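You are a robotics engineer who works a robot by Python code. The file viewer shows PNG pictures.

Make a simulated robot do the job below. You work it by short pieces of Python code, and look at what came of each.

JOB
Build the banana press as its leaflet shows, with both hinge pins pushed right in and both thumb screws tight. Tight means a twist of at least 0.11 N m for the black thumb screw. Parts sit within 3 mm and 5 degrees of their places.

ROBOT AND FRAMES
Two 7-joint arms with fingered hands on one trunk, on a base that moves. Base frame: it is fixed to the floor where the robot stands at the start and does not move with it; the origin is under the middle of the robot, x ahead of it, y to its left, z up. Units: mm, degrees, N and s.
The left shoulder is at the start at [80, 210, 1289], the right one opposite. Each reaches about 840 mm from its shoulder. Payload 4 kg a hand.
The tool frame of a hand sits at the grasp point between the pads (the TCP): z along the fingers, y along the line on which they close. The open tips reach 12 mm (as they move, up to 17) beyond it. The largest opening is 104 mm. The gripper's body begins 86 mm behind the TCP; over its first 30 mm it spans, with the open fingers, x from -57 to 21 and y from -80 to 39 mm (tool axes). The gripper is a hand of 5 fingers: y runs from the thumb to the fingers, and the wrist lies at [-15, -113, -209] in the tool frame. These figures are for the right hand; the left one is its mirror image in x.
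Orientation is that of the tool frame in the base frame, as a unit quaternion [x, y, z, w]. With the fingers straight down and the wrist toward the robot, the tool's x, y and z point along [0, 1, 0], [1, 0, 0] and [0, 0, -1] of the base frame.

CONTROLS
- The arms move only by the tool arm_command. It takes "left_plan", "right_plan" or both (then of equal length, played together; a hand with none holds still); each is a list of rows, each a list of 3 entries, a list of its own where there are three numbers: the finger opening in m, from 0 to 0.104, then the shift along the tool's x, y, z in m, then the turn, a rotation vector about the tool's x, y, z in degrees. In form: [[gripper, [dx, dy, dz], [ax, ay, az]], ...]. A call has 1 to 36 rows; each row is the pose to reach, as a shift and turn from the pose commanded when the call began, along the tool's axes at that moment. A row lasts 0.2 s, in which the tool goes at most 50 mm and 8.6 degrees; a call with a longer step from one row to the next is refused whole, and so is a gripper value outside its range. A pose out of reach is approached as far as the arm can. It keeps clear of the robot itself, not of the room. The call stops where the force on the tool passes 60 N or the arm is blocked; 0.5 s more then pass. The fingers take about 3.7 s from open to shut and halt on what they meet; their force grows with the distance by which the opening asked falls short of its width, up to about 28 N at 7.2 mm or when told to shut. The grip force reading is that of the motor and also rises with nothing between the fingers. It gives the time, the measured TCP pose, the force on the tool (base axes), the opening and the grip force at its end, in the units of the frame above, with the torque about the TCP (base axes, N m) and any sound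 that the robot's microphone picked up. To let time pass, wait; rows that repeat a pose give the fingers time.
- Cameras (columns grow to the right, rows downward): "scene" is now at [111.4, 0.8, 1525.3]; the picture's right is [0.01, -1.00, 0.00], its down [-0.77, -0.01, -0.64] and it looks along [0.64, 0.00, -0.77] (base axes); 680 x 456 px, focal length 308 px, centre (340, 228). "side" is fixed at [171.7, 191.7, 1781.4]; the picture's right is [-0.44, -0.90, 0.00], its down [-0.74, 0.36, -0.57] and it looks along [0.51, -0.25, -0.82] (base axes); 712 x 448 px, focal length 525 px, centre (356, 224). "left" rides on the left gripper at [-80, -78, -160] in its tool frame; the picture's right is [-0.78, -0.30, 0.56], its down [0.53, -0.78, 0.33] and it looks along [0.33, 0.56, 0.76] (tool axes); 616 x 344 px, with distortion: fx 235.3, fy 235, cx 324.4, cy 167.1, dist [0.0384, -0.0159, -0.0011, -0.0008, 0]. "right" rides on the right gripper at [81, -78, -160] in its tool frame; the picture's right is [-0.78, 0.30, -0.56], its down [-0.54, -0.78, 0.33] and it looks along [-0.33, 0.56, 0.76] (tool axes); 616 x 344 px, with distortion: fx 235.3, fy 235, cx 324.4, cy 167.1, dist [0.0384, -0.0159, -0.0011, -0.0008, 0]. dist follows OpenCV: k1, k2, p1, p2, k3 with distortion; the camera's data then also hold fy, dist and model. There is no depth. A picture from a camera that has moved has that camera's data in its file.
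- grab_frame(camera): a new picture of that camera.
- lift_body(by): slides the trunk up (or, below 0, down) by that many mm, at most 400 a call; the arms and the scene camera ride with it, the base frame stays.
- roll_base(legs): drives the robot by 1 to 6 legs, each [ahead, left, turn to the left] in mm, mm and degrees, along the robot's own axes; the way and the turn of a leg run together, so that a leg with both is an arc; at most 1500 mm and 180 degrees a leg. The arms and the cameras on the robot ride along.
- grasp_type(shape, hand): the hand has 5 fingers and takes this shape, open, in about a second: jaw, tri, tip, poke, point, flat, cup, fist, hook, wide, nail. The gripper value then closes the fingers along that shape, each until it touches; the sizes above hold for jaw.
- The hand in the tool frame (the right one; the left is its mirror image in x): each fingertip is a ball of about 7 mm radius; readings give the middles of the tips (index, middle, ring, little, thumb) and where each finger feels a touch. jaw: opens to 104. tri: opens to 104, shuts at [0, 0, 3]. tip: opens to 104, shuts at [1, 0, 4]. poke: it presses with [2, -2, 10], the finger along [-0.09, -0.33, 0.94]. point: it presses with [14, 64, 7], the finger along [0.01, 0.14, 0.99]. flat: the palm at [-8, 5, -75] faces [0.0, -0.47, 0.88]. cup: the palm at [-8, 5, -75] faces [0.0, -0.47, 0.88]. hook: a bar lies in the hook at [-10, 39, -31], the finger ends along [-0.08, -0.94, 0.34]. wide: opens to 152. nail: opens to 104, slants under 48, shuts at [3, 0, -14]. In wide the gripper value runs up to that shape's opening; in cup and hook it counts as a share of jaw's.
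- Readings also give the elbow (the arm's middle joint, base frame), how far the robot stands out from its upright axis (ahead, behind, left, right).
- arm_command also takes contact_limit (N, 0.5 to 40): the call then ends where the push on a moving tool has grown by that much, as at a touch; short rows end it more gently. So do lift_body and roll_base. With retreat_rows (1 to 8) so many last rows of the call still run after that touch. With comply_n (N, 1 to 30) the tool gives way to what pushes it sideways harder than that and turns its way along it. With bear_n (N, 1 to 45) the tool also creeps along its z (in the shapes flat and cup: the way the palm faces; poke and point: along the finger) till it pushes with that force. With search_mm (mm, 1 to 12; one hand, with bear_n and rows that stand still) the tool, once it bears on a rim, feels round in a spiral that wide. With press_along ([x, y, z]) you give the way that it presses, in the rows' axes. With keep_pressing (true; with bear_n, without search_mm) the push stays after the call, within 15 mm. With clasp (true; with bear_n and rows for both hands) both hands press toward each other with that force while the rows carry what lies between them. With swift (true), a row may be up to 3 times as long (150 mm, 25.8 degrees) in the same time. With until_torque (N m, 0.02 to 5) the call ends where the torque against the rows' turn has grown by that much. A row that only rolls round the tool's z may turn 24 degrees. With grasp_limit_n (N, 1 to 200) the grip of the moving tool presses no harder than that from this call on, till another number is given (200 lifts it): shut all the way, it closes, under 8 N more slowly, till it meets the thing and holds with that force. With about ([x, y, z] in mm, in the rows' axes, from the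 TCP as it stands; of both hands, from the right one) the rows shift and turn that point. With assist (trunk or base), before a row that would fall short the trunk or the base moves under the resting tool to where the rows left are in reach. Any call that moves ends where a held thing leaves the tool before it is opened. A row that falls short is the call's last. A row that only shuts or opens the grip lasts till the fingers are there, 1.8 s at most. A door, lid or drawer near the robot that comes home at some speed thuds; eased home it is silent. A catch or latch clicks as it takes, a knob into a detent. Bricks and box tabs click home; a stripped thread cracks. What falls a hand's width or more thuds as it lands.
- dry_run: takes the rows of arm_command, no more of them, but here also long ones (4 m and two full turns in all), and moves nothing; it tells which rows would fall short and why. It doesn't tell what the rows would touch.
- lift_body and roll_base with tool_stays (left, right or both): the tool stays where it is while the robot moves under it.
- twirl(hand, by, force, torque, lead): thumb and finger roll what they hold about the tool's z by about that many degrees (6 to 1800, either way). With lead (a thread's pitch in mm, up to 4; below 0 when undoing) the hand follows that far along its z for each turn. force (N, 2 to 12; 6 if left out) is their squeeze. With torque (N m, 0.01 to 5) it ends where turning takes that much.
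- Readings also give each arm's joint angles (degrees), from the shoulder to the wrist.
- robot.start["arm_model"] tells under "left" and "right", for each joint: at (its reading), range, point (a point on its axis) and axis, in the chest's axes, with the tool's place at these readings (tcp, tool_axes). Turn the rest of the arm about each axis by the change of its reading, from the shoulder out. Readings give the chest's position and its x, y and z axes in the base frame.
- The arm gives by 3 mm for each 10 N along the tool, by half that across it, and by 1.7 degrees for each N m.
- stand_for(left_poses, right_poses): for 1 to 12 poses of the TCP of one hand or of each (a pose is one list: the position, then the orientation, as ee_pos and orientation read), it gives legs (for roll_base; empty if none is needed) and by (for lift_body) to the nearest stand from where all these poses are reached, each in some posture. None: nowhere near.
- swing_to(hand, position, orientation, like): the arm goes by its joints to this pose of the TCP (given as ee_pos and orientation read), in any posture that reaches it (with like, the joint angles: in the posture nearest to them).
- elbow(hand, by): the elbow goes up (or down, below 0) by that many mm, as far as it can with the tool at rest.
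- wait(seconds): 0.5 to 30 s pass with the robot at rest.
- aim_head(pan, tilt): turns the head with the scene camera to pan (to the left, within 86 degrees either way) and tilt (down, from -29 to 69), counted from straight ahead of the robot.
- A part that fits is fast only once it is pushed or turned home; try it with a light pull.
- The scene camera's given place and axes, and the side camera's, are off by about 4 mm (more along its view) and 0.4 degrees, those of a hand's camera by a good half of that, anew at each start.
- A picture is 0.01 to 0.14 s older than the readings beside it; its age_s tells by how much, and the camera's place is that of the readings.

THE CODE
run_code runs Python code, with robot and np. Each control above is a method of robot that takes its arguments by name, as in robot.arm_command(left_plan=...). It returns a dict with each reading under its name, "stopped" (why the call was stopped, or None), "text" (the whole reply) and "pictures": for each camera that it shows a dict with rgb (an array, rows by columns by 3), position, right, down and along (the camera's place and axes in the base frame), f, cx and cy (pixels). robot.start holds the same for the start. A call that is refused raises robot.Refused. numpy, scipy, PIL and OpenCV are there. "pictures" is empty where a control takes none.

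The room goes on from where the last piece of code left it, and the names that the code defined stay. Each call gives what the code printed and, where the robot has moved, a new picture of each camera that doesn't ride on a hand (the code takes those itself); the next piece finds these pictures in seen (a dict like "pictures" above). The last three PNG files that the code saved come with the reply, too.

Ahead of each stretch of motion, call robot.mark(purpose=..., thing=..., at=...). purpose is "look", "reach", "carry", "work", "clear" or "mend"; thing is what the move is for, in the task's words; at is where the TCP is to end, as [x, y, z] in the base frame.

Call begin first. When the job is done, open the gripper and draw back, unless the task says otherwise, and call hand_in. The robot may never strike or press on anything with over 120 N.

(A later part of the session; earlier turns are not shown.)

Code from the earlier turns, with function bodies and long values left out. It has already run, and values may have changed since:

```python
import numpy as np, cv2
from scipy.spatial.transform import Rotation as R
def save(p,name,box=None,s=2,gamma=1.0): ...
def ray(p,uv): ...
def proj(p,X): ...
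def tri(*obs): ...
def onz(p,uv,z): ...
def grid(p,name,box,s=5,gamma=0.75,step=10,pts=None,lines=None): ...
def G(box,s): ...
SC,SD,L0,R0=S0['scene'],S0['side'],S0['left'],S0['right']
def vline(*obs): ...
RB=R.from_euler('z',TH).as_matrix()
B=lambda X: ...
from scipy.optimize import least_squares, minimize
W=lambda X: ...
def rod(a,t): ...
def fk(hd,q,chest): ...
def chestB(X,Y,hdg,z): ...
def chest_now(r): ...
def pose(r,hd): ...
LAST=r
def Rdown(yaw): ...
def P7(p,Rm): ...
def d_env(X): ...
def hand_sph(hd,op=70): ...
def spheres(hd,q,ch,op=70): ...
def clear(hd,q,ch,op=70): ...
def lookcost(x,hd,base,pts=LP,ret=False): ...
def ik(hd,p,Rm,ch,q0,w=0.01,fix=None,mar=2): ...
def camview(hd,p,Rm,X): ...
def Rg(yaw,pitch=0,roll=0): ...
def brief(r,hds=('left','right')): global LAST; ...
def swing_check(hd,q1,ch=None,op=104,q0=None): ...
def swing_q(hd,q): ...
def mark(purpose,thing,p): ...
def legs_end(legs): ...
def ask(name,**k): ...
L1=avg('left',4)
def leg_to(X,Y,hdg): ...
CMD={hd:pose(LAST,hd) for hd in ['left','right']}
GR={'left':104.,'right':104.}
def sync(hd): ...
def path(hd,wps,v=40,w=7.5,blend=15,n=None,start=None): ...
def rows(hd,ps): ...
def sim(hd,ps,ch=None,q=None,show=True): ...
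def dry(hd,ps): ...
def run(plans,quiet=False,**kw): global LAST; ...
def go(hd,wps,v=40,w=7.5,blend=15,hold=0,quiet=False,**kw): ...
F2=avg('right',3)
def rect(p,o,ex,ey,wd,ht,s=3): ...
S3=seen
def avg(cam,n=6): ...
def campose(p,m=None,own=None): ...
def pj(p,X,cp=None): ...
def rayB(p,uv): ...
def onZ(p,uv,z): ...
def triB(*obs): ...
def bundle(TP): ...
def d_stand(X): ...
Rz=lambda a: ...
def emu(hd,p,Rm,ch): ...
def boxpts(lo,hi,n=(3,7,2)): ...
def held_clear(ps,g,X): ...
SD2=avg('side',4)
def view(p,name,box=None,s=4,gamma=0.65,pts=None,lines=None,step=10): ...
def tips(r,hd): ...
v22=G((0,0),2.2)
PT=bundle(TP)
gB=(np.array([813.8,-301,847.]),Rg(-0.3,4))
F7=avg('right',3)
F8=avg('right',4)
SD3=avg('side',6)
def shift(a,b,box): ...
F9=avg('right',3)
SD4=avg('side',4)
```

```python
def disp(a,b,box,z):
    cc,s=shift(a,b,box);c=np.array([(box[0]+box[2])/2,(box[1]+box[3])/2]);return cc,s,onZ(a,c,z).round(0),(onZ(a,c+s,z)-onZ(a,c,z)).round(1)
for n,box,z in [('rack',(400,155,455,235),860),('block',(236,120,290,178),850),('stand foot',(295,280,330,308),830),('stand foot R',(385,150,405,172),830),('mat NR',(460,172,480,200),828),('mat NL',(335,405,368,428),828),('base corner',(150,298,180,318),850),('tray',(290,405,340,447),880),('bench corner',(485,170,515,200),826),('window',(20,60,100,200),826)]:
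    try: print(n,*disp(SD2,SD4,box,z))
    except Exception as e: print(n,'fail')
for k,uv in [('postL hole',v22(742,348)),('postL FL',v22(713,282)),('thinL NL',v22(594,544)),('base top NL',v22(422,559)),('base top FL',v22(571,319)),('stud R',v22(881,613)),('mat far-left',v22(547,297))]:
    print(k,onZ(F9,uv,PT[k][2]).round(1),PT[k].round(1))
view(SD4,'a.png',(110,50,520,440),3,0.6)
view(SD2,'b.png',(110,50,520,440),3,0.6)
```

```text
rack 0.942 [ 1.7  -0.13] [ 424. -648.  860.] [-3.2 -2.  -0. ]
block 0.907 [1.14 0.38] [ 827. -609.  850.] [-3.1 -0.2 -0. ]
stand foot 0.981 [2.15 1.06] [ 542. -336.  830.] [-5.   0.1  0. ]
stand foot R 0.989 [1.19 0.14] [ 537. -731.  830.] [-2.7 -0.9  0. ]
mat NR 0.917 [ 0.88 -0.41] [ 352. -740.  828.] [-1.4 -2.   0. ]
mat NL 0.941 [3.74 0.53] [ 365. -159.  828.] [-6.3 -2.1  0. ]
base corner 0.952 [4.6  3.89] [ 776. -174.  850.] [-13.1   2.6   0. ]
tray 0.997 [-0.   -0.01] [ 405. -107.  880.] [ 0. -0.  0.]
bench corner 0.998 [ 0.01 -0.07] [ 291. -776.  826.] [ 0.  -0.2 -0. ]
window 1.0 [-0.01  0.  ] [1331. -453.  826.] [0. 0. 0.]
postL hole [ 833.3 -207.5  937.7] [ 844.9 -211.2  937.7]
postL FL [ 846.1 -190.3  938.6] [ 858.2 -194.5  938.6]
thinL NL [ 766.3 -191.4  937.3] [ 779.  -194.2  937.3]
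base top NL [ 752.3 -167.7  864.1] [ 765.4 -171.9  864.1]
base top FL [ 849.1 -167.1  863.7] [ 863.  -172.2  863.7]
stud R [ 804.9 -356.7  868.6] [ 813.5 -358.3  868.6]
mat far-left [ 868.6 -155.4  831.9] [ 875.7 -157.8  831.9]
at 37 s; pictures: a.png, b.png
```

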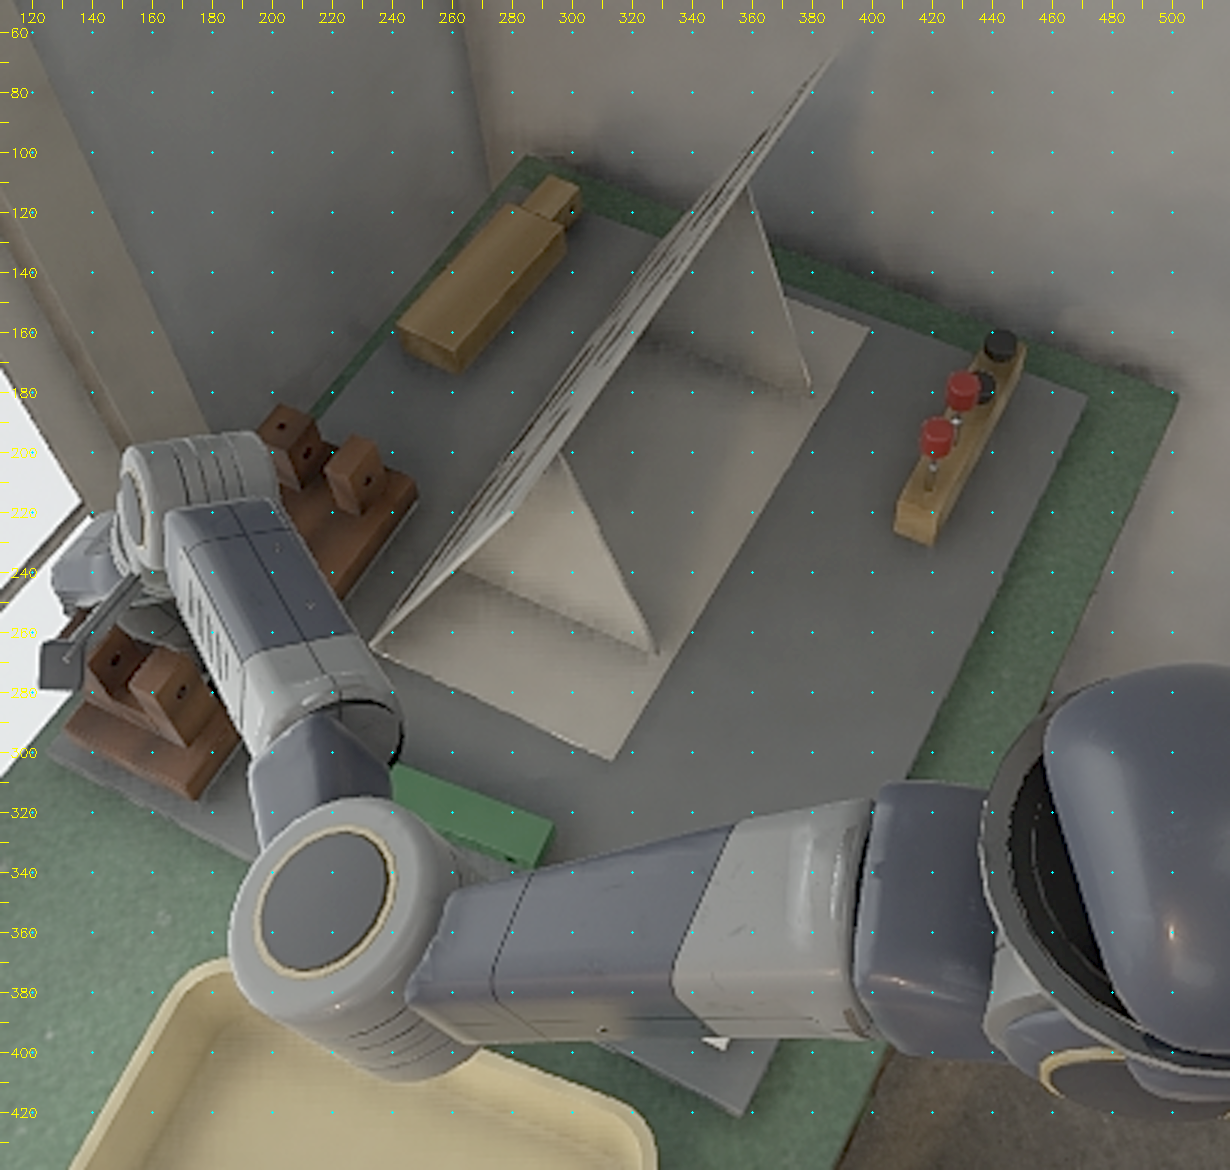

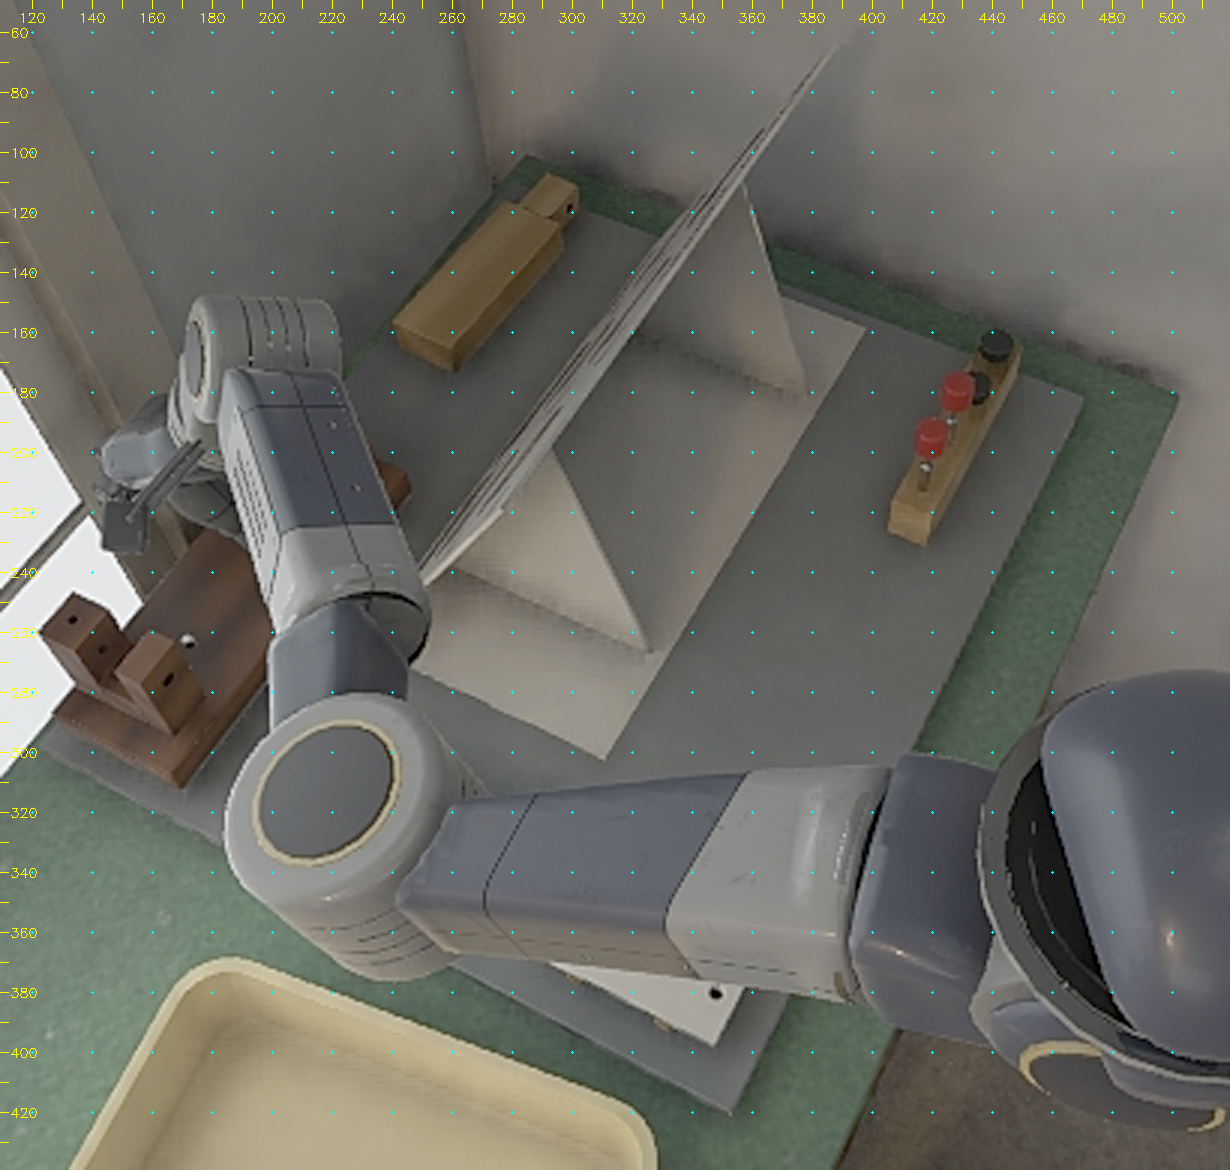

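```python
def rigid2d(A,Bq):
    A=np.array(A)[:,:2];Bq=np.array(Bq)[:,:2];a=A-A.mean(0);b=Bq-Bq.mean(0)
    th=np.arctan2((a[:,0]*b[:,1]-a[:,1]*b[:,0]).sum(),(a*b).sum());Rm=Rz(np.degrees(th));t=np.r_[Bq.mean(0),0]-Rm@np.r_[A.mean(0),0]
    return np.degrees(th),Rm,t
ob=[('postL hole',v22(742,348)),('postL FL',v22(713,282)),('thinL NL',v22(594,544)),('base top NL',v22(422,559)),('base top FL',v22(571,319)),('stud R',v22(881,613))]
th,Rm,t=rigid2d([PT[k] for k,_ in ob],[onZ(F9,uv,PT[k][2]) for k,uv in ob]);print(th,Rm@[813.8,-301,842.5]+t)
gB=(Rm@[813.3,-301,842.5]+t,Rg(th-0.3,-1))
mark('mend','press base',gB[0])
ps=path('right',[([810,-268,886],None,70),(gB[0]+[0,0,40],gB[1],114)],v=14);sim('right',ps+path('right',[gB],start=ps[-1][:2]))
r=run({'right':ps+[ps[-1]]})
print(r['right_fingertips'])
```

```text
1.2222982482517282 [ 803.585 -297.49   842.5  ]
sim rows 7 err 0.1 clear(stand,wall,rwall,bench) [ 19.  20. 447.   2.] q end [ 28.  66.  92.  43. -41. -45. -58.]
  off right [ 2.1  8.4 -2.3] [ 0.1 -0.1  0.5]
t 38.8 stopped: None | chest [  20.3  -51.4 1266.7] 36.1
  right [ 805.2 -289.1  880.2] F [0.2 0.4 0.5] T [-0.    0.01  0.02] op 115.2 gf 0.1 q [ 25.  69.  92.  50. -42. -50. -58.] elb [ 477. -102. 1159.]
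   right joints allow a turn about the tool's z of : [80.0, -50.0]
[[6.3, 63.1, 0.3], [-11.0, 63.9, 1.0], [-26.3, 64.2, -1.7], [-42.6, 60.3, -22.3], [0.4, -63.6, -0.6]]
at 39 s; pictures: scene, side
```

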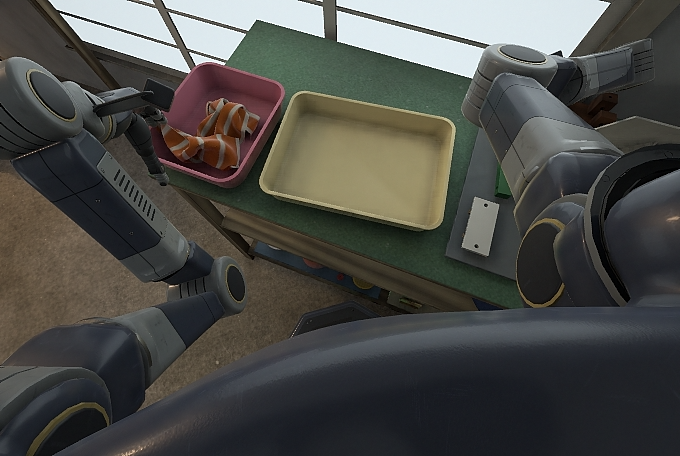

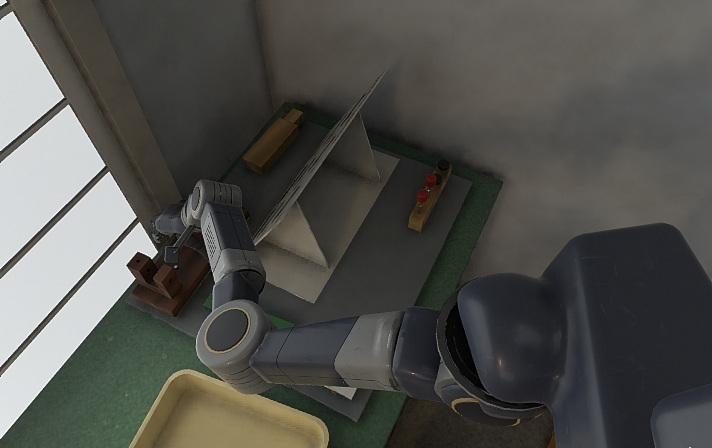

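```python
def run(plans,quiet=False,**kw):
    global LAST
    n=len(next(iter(plans.values())));k=int(np.ceil(n/36));cuts=np.linspace(0,n,k+1).round().astype(int)
    for a,b in zip(cuts[:-1],cuts[1:]):
        r=robot.arm_command(**{hd+'_plan':rows(hd,ps[a:b]) for hd,ps in plans.items()},**kw)
        LAST=r
        for hd,ps in plans.items():
            CMD[hd]=ps[b-1][:2];GR[hd]=ps[b-1][2]
            p,Rm=pose(r,hd);ep=p-CMD[hd][0];ea=np.degrees(R.from_matrix(Rm@CMD[hd][1].T).as_rotvec())
            if not quiet: print('  off',hd,ep.round(1),ea.round(1))
            if r['stopped'] or any(x in kw for x in('bear_n','comply_n')): sync(hd)
        if r['stopped']: break
    if not quiet: brief(r,list(plans))
    return r
def brief(r,hds=('left','right')):
    global LAST
    LAST=r
    print('t',r['time'],'stopped:',r['stopped'],'| chest',chest_now(r)[0].round(1),round(np.degrees(np.arctan2(chest_now(r)[1][1,0],chest_now(r)[1][0,0])),1))
    for hd in hds:
        p,Rm=pose(r,hd)
        print(' ',hd,p.round(1),'F',(RB.T@r[hd+'_wrist_force']).round(1),'T',(RB.T@r[hd+'_torque']).round(2),'op',r[hd+'_opening'],'gf',r[hd+'_grasp_force'],'q',np.round(r[hd+'_joint angles']),'elb',B(r[hd+'_elbow']).round())
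    for k in r:
        if k not in robot.start and k!='pictures' and 'joints allow' not in k:
            if 'mean force' in k:
                if k.split('_')[0] in hds: print('  ',k,':',(RB.T@r[k]).round(2))
            else: print('  ',k,':',r[k])
def grip(hd,g,n=2,**kw): return run({hd:[(CMD[hd][0],CMD[hd][1],g)]*n},**kw)
sync('right')
r=go('right',[(gB[0]+[0,0,28],gB[1]),gB],v=5,blend=3,contact_limit=5)
if not r['stopped']:
    r=grip('right',0,3);print(r['right_fingertips'])
    F10=avg('right',3)
    mark('carry','press base',[413,-422,843])
    r=go('right',[(gB[0]+[0,0,8],None)],v=3,hold=2);print(r['right_fingertips'])
    F11=avg('right',3);view(F10,'a.png',None,2.2,step=20);view(F11,'b.png',None,2.2,step=20)
```

```text
off right [-0.7  0.1  1.7] [-0.4 -0.1 -0. ]
t 41.2 stopped: None | chest [  20.2  -51.3 1266.7] 36.1
  right [ 802.3 -297.4  844.2] F [0.5 0.2 0.5] T [-0.03 -0.02 -0.02] op 115.2 gf 0.0 q [ 28.  65.  92.  45. -40. -46. -59.] elb [ 473. -118. 1144.]
  off right [-1.3 -0.3  4.2] [-0.4 -0.3  0.2]
t 43.3 stopped: None | chest [  20.1  -52.1 1265.1] 36.1
  right [ 801.8 -297.8  846.7] F [-2.5  0.7  5.2] T [ 0.01 -0.12  0.15] op 92.8 gf 27.8 q [ 28.  66.  92.  45. -39. -46. -59.] elb [ 471. -116. 1147.]
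   right_mean force : [ 1.16 -0.03  3.01]
   right_touch : [[7.0, 50.4, -18.2], [-11.8, 51.2, 3.5], [-28.6, 50.9, 0.0], [-42.7, 51.4, -17.7], [1.5, -48.9, -21.3]]
[[5.8, 62.3, 1.3], [-12.2, 54.6, 4.4], [-27.4, 54.9, 0.3], [-42.6, 56.1, -19.2], [0.9, -55.0, 1.3]]
  off right [-1.  -0.2 -3. ] [-0.3 -0.4 -0. ]
t 44.7 stopped: None | chest [  21.7  -52.6 1265.4] 36.1
  right [ 802.1 -297.7  847.5] F [-2.5  1.8 -8.3] T [ 0.07 -0.32  0.  ] op 93.3 gf 27.9 q [ 27.  66.  92.  46. -39. -46. -60.] elb [ 471. -113. 1143.]
   right_mean force : [-2.59  1.39 -7.29]
   right_touch : [[7.3, 51.6, -17.1], [-11.7, 51.2, 3.7], [-26.7, 50.3, -0.6], [-42.9, 49.9, -16.9], [0.5, -48.9, -20.0]]
[[5.8, 62.3, 1.3], [-12.2, 54.6, 4.4], [-26.4, 54.9, -0.8], [-42.4, 55.3, -18.3], [0.3, -55.4, 2.2]]
at 45 s; pictures: scene, side, a.png, b.png
```

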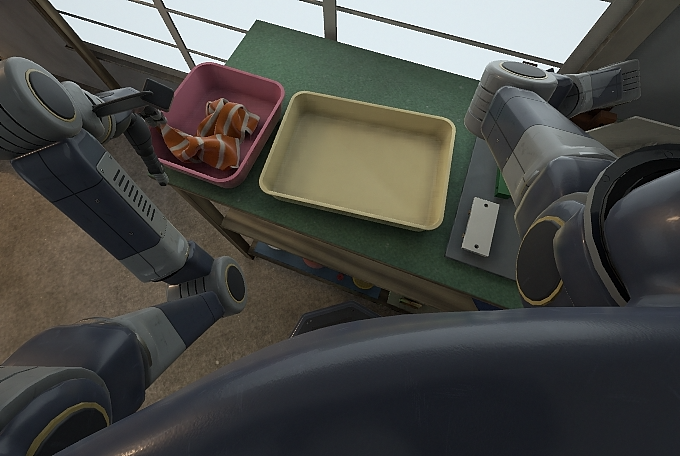

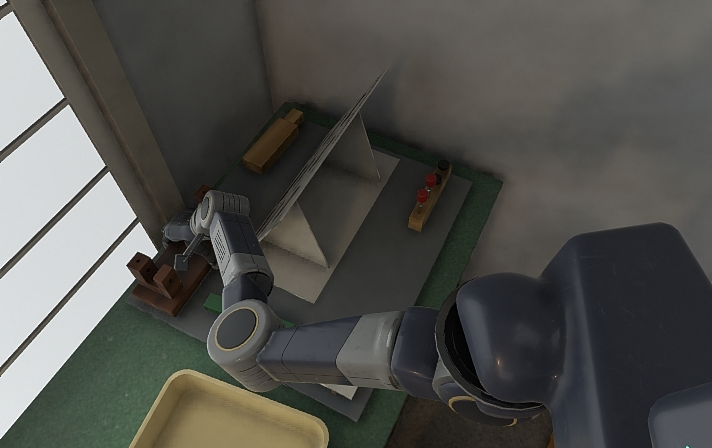

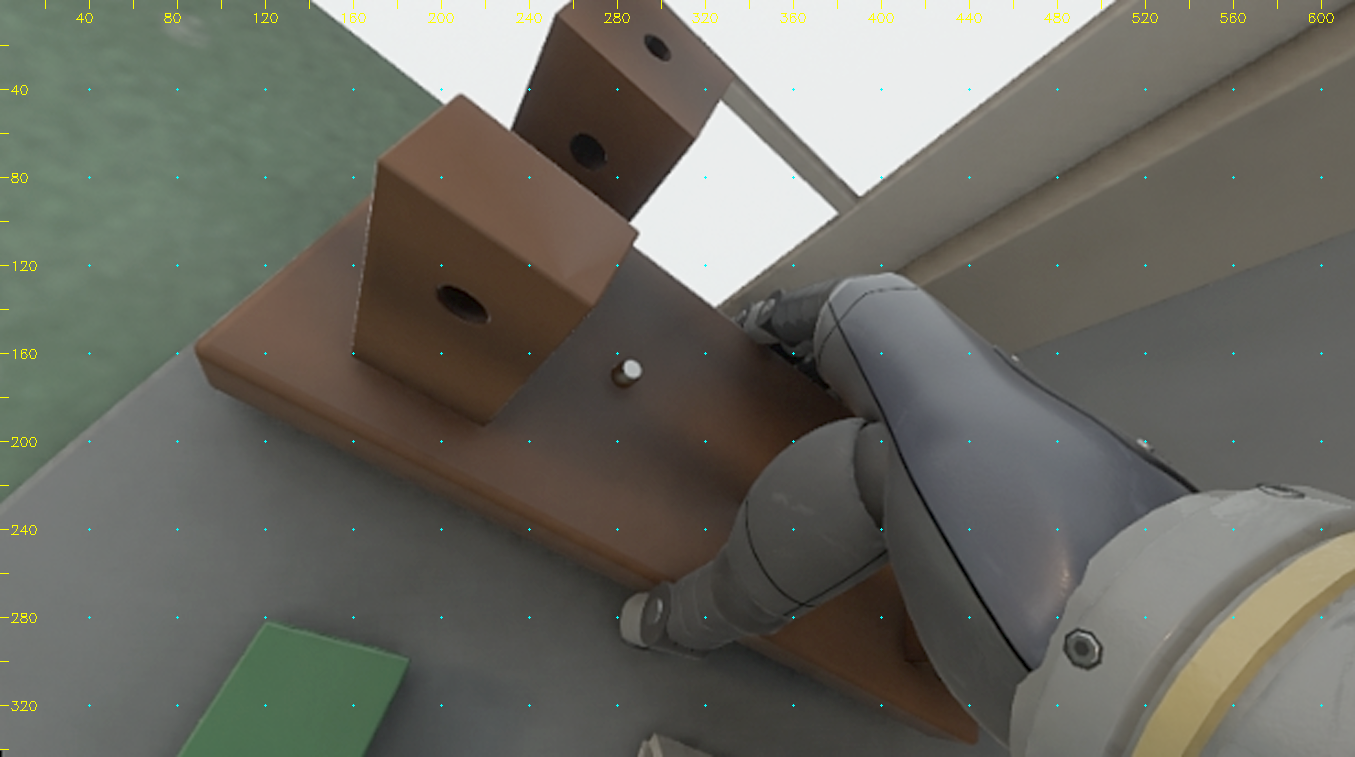

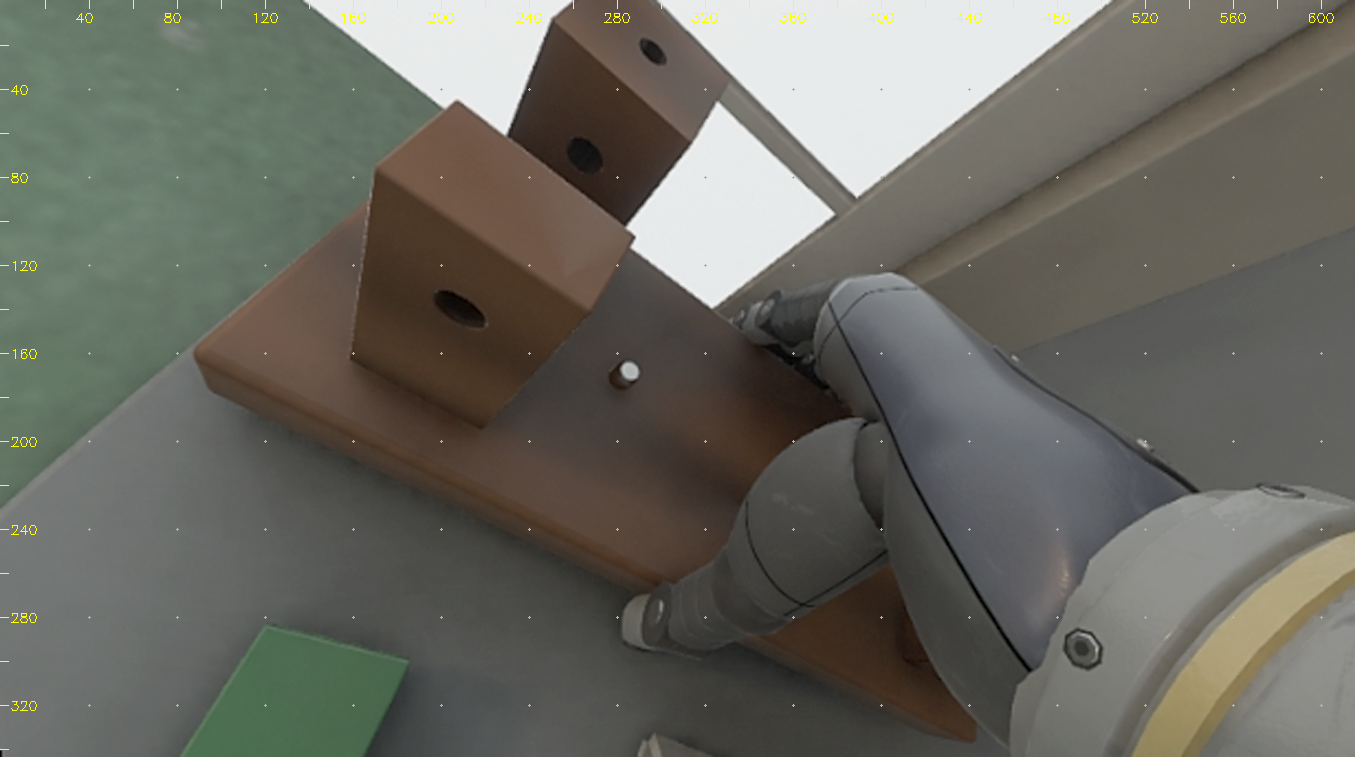

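```python
r=go('right',[(gB[0]+[0,0,14],None)],v=3,hold=2);print(r['right_fingertips'])
F12=avg('right',3);view(F12,'a.png',None,2.2,step=20)
for n,box in [('thin hole',(190,120,230,160)),('stud',(270,155,300,185)),('green',(100,275,195,330))]: print(n,shift(F10,F11,box),shift(F10,F12,box))
```

```text
off right [-1.2  0.1 -1.6] [-0.  -0.5  0.1]
t 46.0 stopped: None | chest [  21.4  -52.6 1265.5] 36.1
  right [ 801.8 -297.4  854.9] F [-2.7  2.6 -6.8] T [ 0.12 -0.36  0.1 ] op 95.4 gf 28.1 q [ 27.  66.  92.  47. -39. -48. -60.] elb [ 474. -112. 1145.]
   right_mean force : [-3.26  2.   -5.91]
   right_touch : [[7.2, 52.5, -9.5], [-11.5, 52.2, 4.2], [-26.4, 52.6, -1.5], None, [1.3, -45.9, -19.4]]
[[6.3, 61.2, 3.2], [-11.3, 56.7, 4.9], [-26.2, 57.3, 0.2], [-43.3, 55.7, -18.4], [-1.5, -54.6, 1.6]]
Traceback (most recent call last):
  File "code38", line 4, in <module>
    for n,box in [('thin hole',(190,120,230,160)),('stud',(270,155,300,185)),('green',(100,275,195,330))]: print(n,shift(F10,F11,box),shift(F10,F12,box))
                                                                                                                                      ~~~~~^^^^^^^^^^^^^
  File "code33", line 7, in shift
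    cc,M=cv2.findTransformECC(A[box[1]:box[3],box[0]:box[2]],Bm,M,cv2.MOTION_TRANSLATION,(3,100,1e-5),None,1)
         ~~~~~~~~~~~~~~~~~~~~^^^^^^^^^^^^^^^^^^^^^^^^^^^^^^^^^^^^^^^^^^^^^^^^^^^^^^^^^^^^^^^^^^^^^^^^^^^^^^^^
cv2.error: OpenCV(4.12.0) /io/opencv/modules/video/src/ecc.cpp:589: error: (-7:Iterations do not converge) The algorithm stopped before its convergence. The correlation is going to be minimized. Images may be uncorrelated or non-overlapped in function 'findTransformECC'
at 46 s; pictures: scene, side, a.png
```

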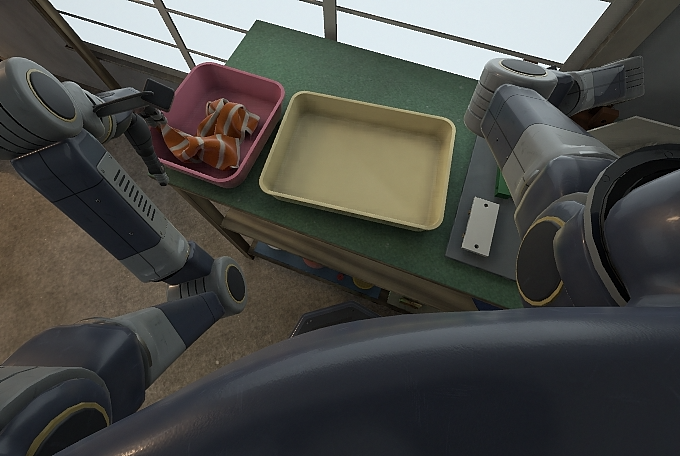

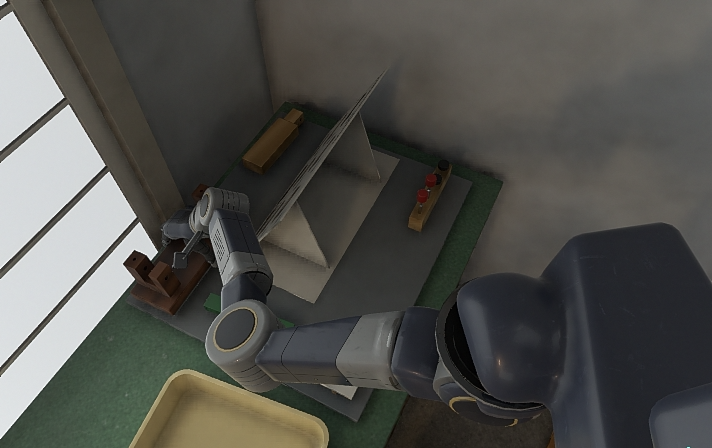

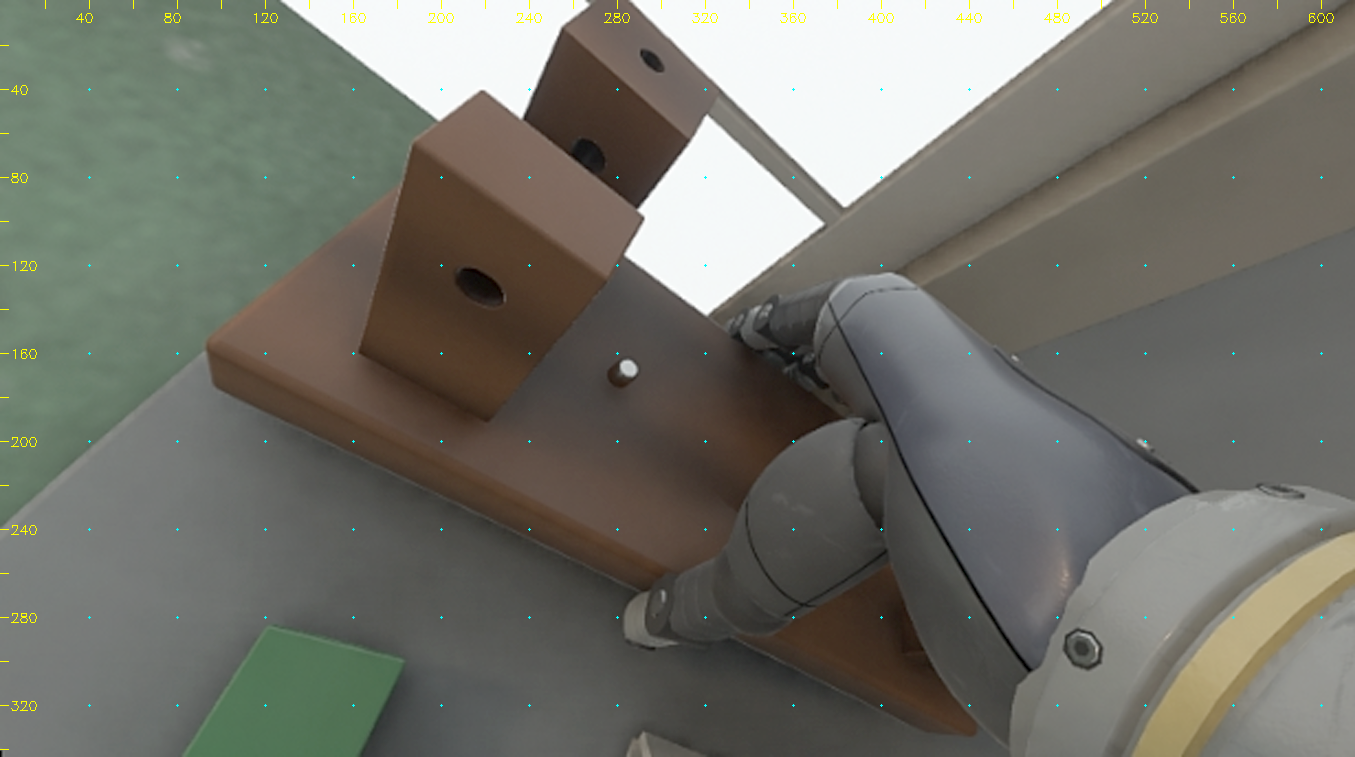

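```python
def fitpose(p,ob,c0):
    X=np.array([PT[k] for k,_ in ob])-c0;uv=np.array([u for _,u in ob])
    s=least_squares(lambda x:(pj(p,R.from_rotvec(np.radians(x[3:])).apply(X)+x[:3])-uv).ravel(),np.r_[c0,0,0,0]);return s.x,s.fun.round(1)
c0=np.array([814,-301,847.])
for F,ob in [(F7,[('postL hole',v22(645,73)),('stud L',v22(629,382)),('thinL NL',v22(337,238)),('base top NL',v22(205,369)),('holeL thin out',v22(438,352)),('thinL FR',v22(612,286)),('thinL FL',v22(427,154))]),
 (F10,[('postL hole',v22(657,47)),('stud L',v22(632,370)),('thinL NL',v22(377,163)),('base top NL',v22(194,347)),('holeL thin out',v22(463,304)),('thinL FR',v22(638,233)),('thinL FL',v22(461,94))]),
 (F11,[('postL hole',v22(653,51)),('stud L',v22(630,372)),('thinL NL',v22(374,170)),('base top NL',v22(193,352)),('holeL thin out',v22(460,309)),('thinL FR',v22(635,237)),('thinL FL',v22(457,100))]),
 (F12,[('postL hole',v22(652,60)),('stud L',v22(628,369)),('thinL NL',v22(413,145)),('base top NL',v22(205,343)),('holeL thin out',v22(480,287)),('thinL FR',v22(644,215)),('thinL FL',v22(482,90))])]:
    x,e=fitpose(F,ob,c0);print(x.round(1),e)
    print('   bottom corners z',(R.from_rotvec(np.radians(x[3:])).apply(np.array([[765.5,-172,831],[863,-172,831],[765.5,-450,831],[863,-450,831]])-c0)+x[:3])[:,2].round(1))
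```

```text
[ 814.  -300.7  846.8    0.3   -0.4    0. ] [ 0.6 -0.1 -0.8  0.   0.4  0.7  0.4  0.3 -0.5  0.7 -0.8 -0.4  0.3 -1.2]
   bottom corners z [831.2 831.9 829.6 830.2]
[ 804.  -296.4  847.     0.3   -0.5    1.3] [ 0.3 -0.1 -1.  -0.1  0.7  0.2  0.7  0.5 -1.2  0.8 -0.3  0.1  0.3 -1.3]
   bottom corners z [831.3 832.1 829.7 830.5]
[ 803.1 -297.1  848.2    0.4   -0.4    1.3] [ 0.3 -0.1 -0.9 -0.1  0.5  0.2  0.6  0.5 -1.   0.7 -0.5  0.1  0.4 -1.2]
   bottom corners z [832.8 833.4 830.9 831.6]
[ 805.  -297.9  850.2    0.2    4.2    1.5] [-0.1 -0.3 -0.8 -0.1  0.4 -0.2  0.8  0.8 -0.9  0.3 -0.5  1.3  0.7 -1.5]
   bottom corners z [838.3 831.2 837.1 830. ]
at 46 s; pictures: none, as the robot has not moved
```

```python
mark('clear','press base',[790,-285,900])
r=go('right',[(gB[0]+[0,0,3],None)],v=3)
r=grip('right',116,1)
SC3=S3['scene'];SC3['cam']='scene';SD5=S3['side'];SD5['cam']='side'
view(F2,'a.png',(130,70,350,240),5,0.8)
view(L1,'b.png',(270,200,500,344),5,0.7)
view(SC,'c.png',(170,230,310,370),7,0.7)
```

```text
off right [-2.6 -0.   7. ] [-0.5 -1.8 -0. ]
t 47.3 stopped: None | chest [  17.7  -50.9 1265.3] 36.1
  right [ 800.4 -297.5  852.5] F [-8.   2.   8.5] T [ 0.03 -0.99  0.07] op 96.1 gf 28.1 q [ 27.  66.  93.  47. -38. -46. -62.] elb [ 475. -113. 1144.]
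   right_touch : [[6.5, 53.7, -9.7], [-9.6, 52.1, 4.6], [-27.7, 52.3, -3.0], None, [1.3, -47.0, -19.0]]
  off right [ 0.3 -0.8  4.7] [-0.5 -1.8 -0. ]
t 49.1 stopped: None | chest [  20.3  -50.8 1264.3] 36.1
  right [ 803.4 -298.3  850.2] F [ 0.3 -0.5  1.3] T [-0.01 -0.    0.02] op 117.4 gf 0.0 q [ 27.  66.  93.  47. -38. -46. -62.] elb [ 473. -111. 1142.]
   right_mean force : [-4.    0.94  1.51]
at 49 s; pictures: scene, side, a.png, b.png, c.png
```

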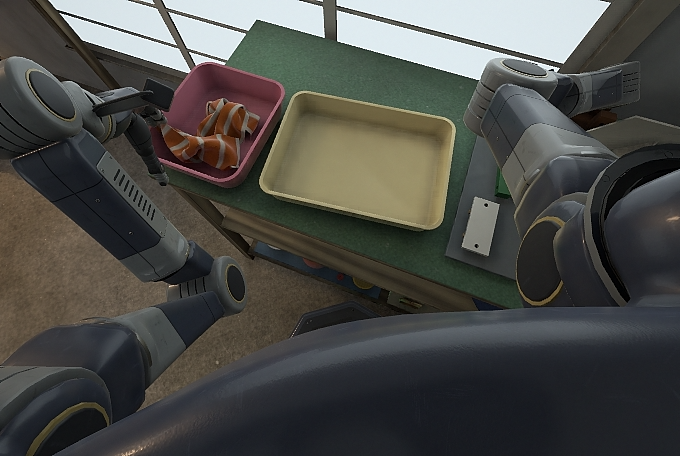

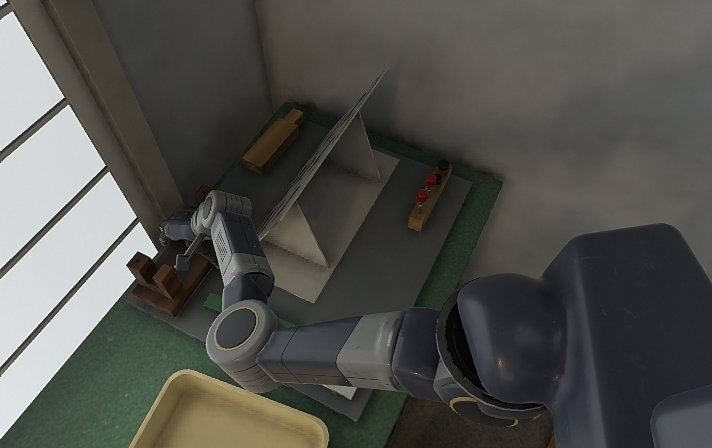

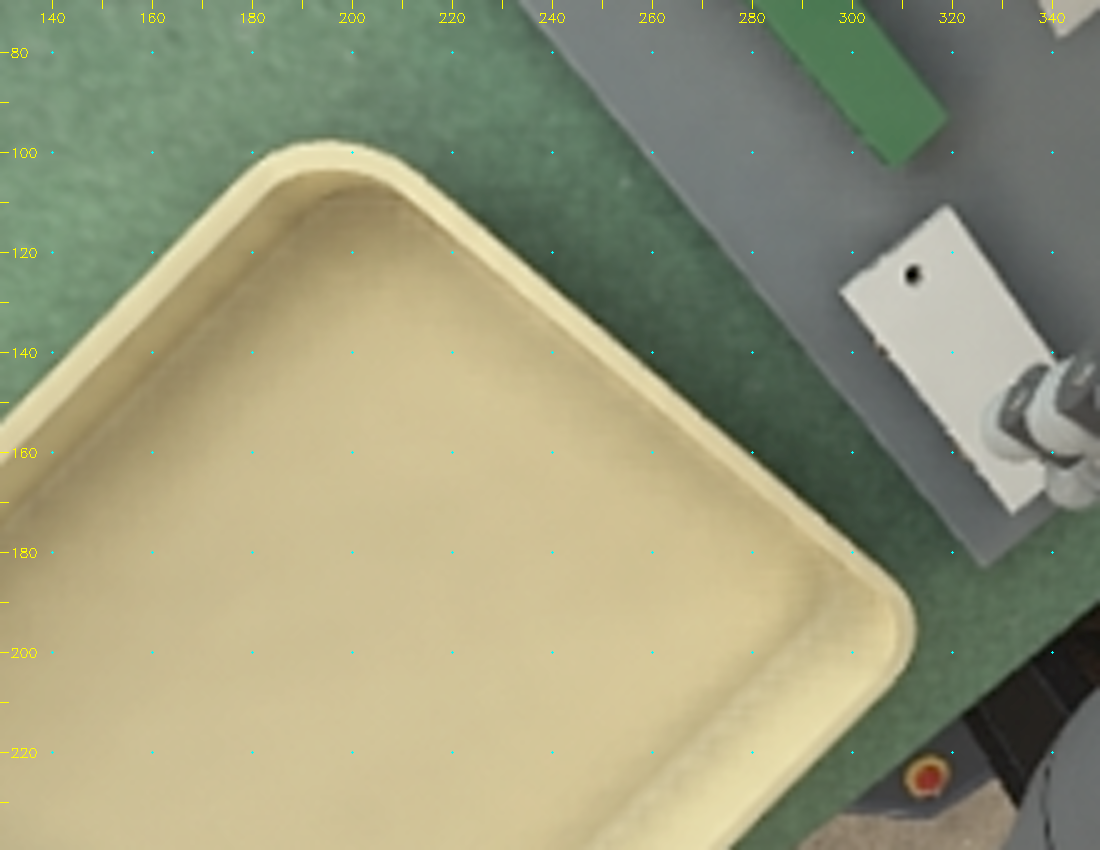

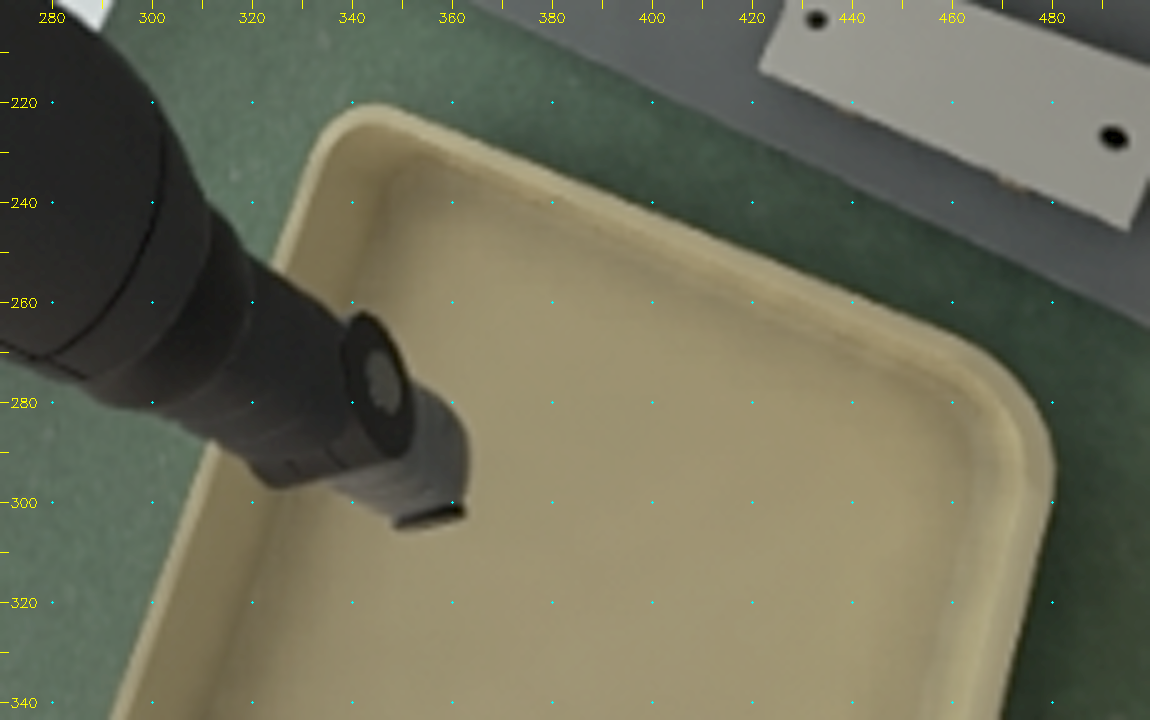

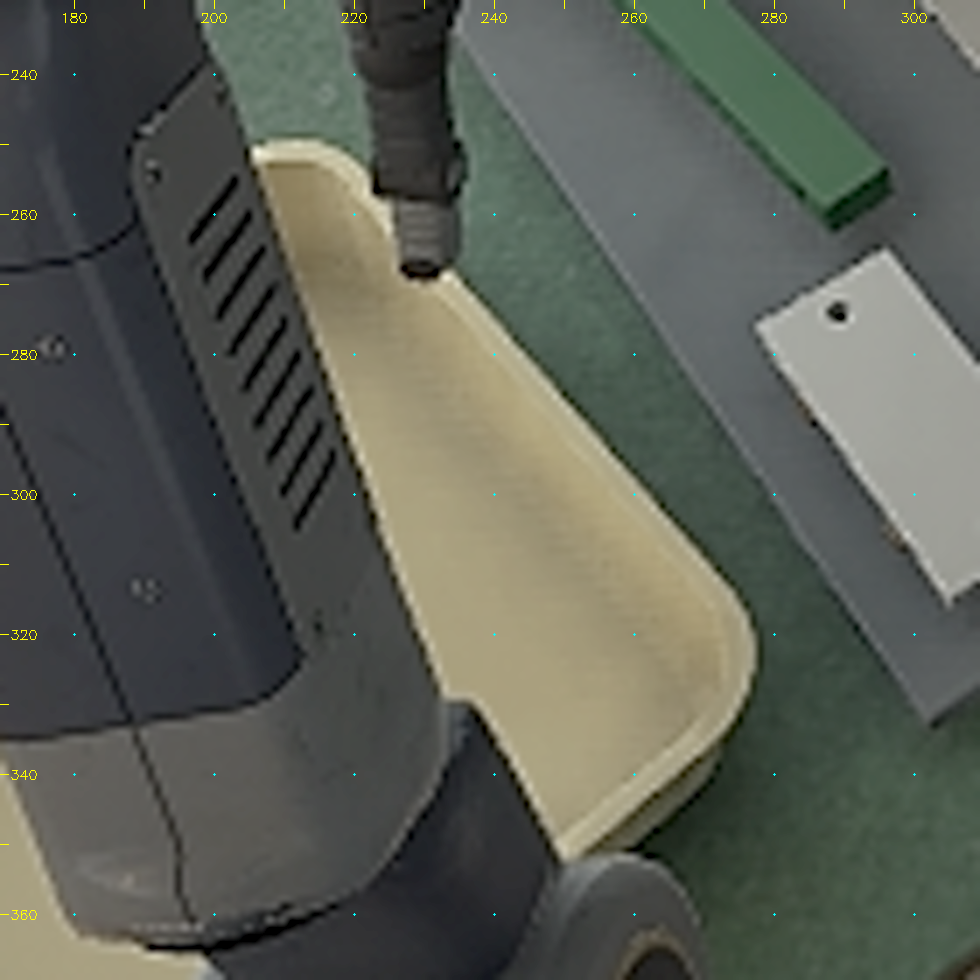

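```python
sync('right')
a2=G((130,70),5);b2=G((270,200),5);c2=G((170,230),7)
for z in [870,890,910,930]:
    print(z,'F2',[onZ(F2,u,z)[:2].round().tolist() for u in (a2(100,342),a2(250,168),a2(330,139),a2(420,172),a2(880,574))],'L1',[onZ(L1,u,z)[:2].round().tolist() for u in (b2(270,262),b2(355,105),b2(420,114),b2(950,333))],'SC',[onZ(SC,u,z)[:2].round().tolist() for u in (c2(455,277),c2(720,578))],'SD',[onZ(SD,u,z)[:2].round().tolist() for u in ((150,412),(186,369))])
F13=avg('right',3)
view(F13,'a.png',None,2.2,step=20)
SD6=avg('side',4)
view(SD5,'b.png',(190,270,380,420),7,0.6)
view(SD4,'c.png',(190,270,380,420),7,0.6)
```

```text
870 F2 [[660.0, 19.0], [673.0, -55.0], [666.0, -80.0], [642.0, -94.0], [414.0, -118.0]] L1 [[672.0, 0.0], [667.0, -85.0], [633.0, -97.0], [415.0, -121.0]] SC [[581.0, -102.0], [423.0, -121.0]] SD [[667.0, -4.0], [658.0, -91.0]]
890 F2 [[660.0, 11.0], [672.0, -60.0], [665.0, -84.0], [643.0, -97.0], [425.0, -120.0]] L1 [[660.0, -5.0], [655.0, -87.0], [622.0, -98.0], [413.0, -122.0]] SC [[566.0, -101.0], [413.0, -119.0]] SD [[658.0, -3.0], [649.0, -88.0]]
910 F2 [[659.0, 3.0], [671.0, -65.0], [664.0, -87.0], [643.0, -100.0], [435.0, -122.0]] L1 [[648.0, -11.0], [643.0, -90.0], [612.0, -100.0], [411.0, -123.0]] SC [[551.0, -100.0], [403.0, -117.0]] SD [[649.0, -1.0], [640.0, -85.0]]
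930 F2 [[659.0, -5.0], [670.0, -69.0], [664.0, -91.0], [643.0, -103.0], [446.0, -124.0]] L1 [[636.0, -17.0], [631.0, -92.0], [601.0, -102.0], [409.0, -123.0]] SC [[536.0, -99.0], [393.0, -116.0]] SD [[640.0, -0.0], [631.0, -82.0]]
at 49 s; pictures: a.png, b.png, c.png
```

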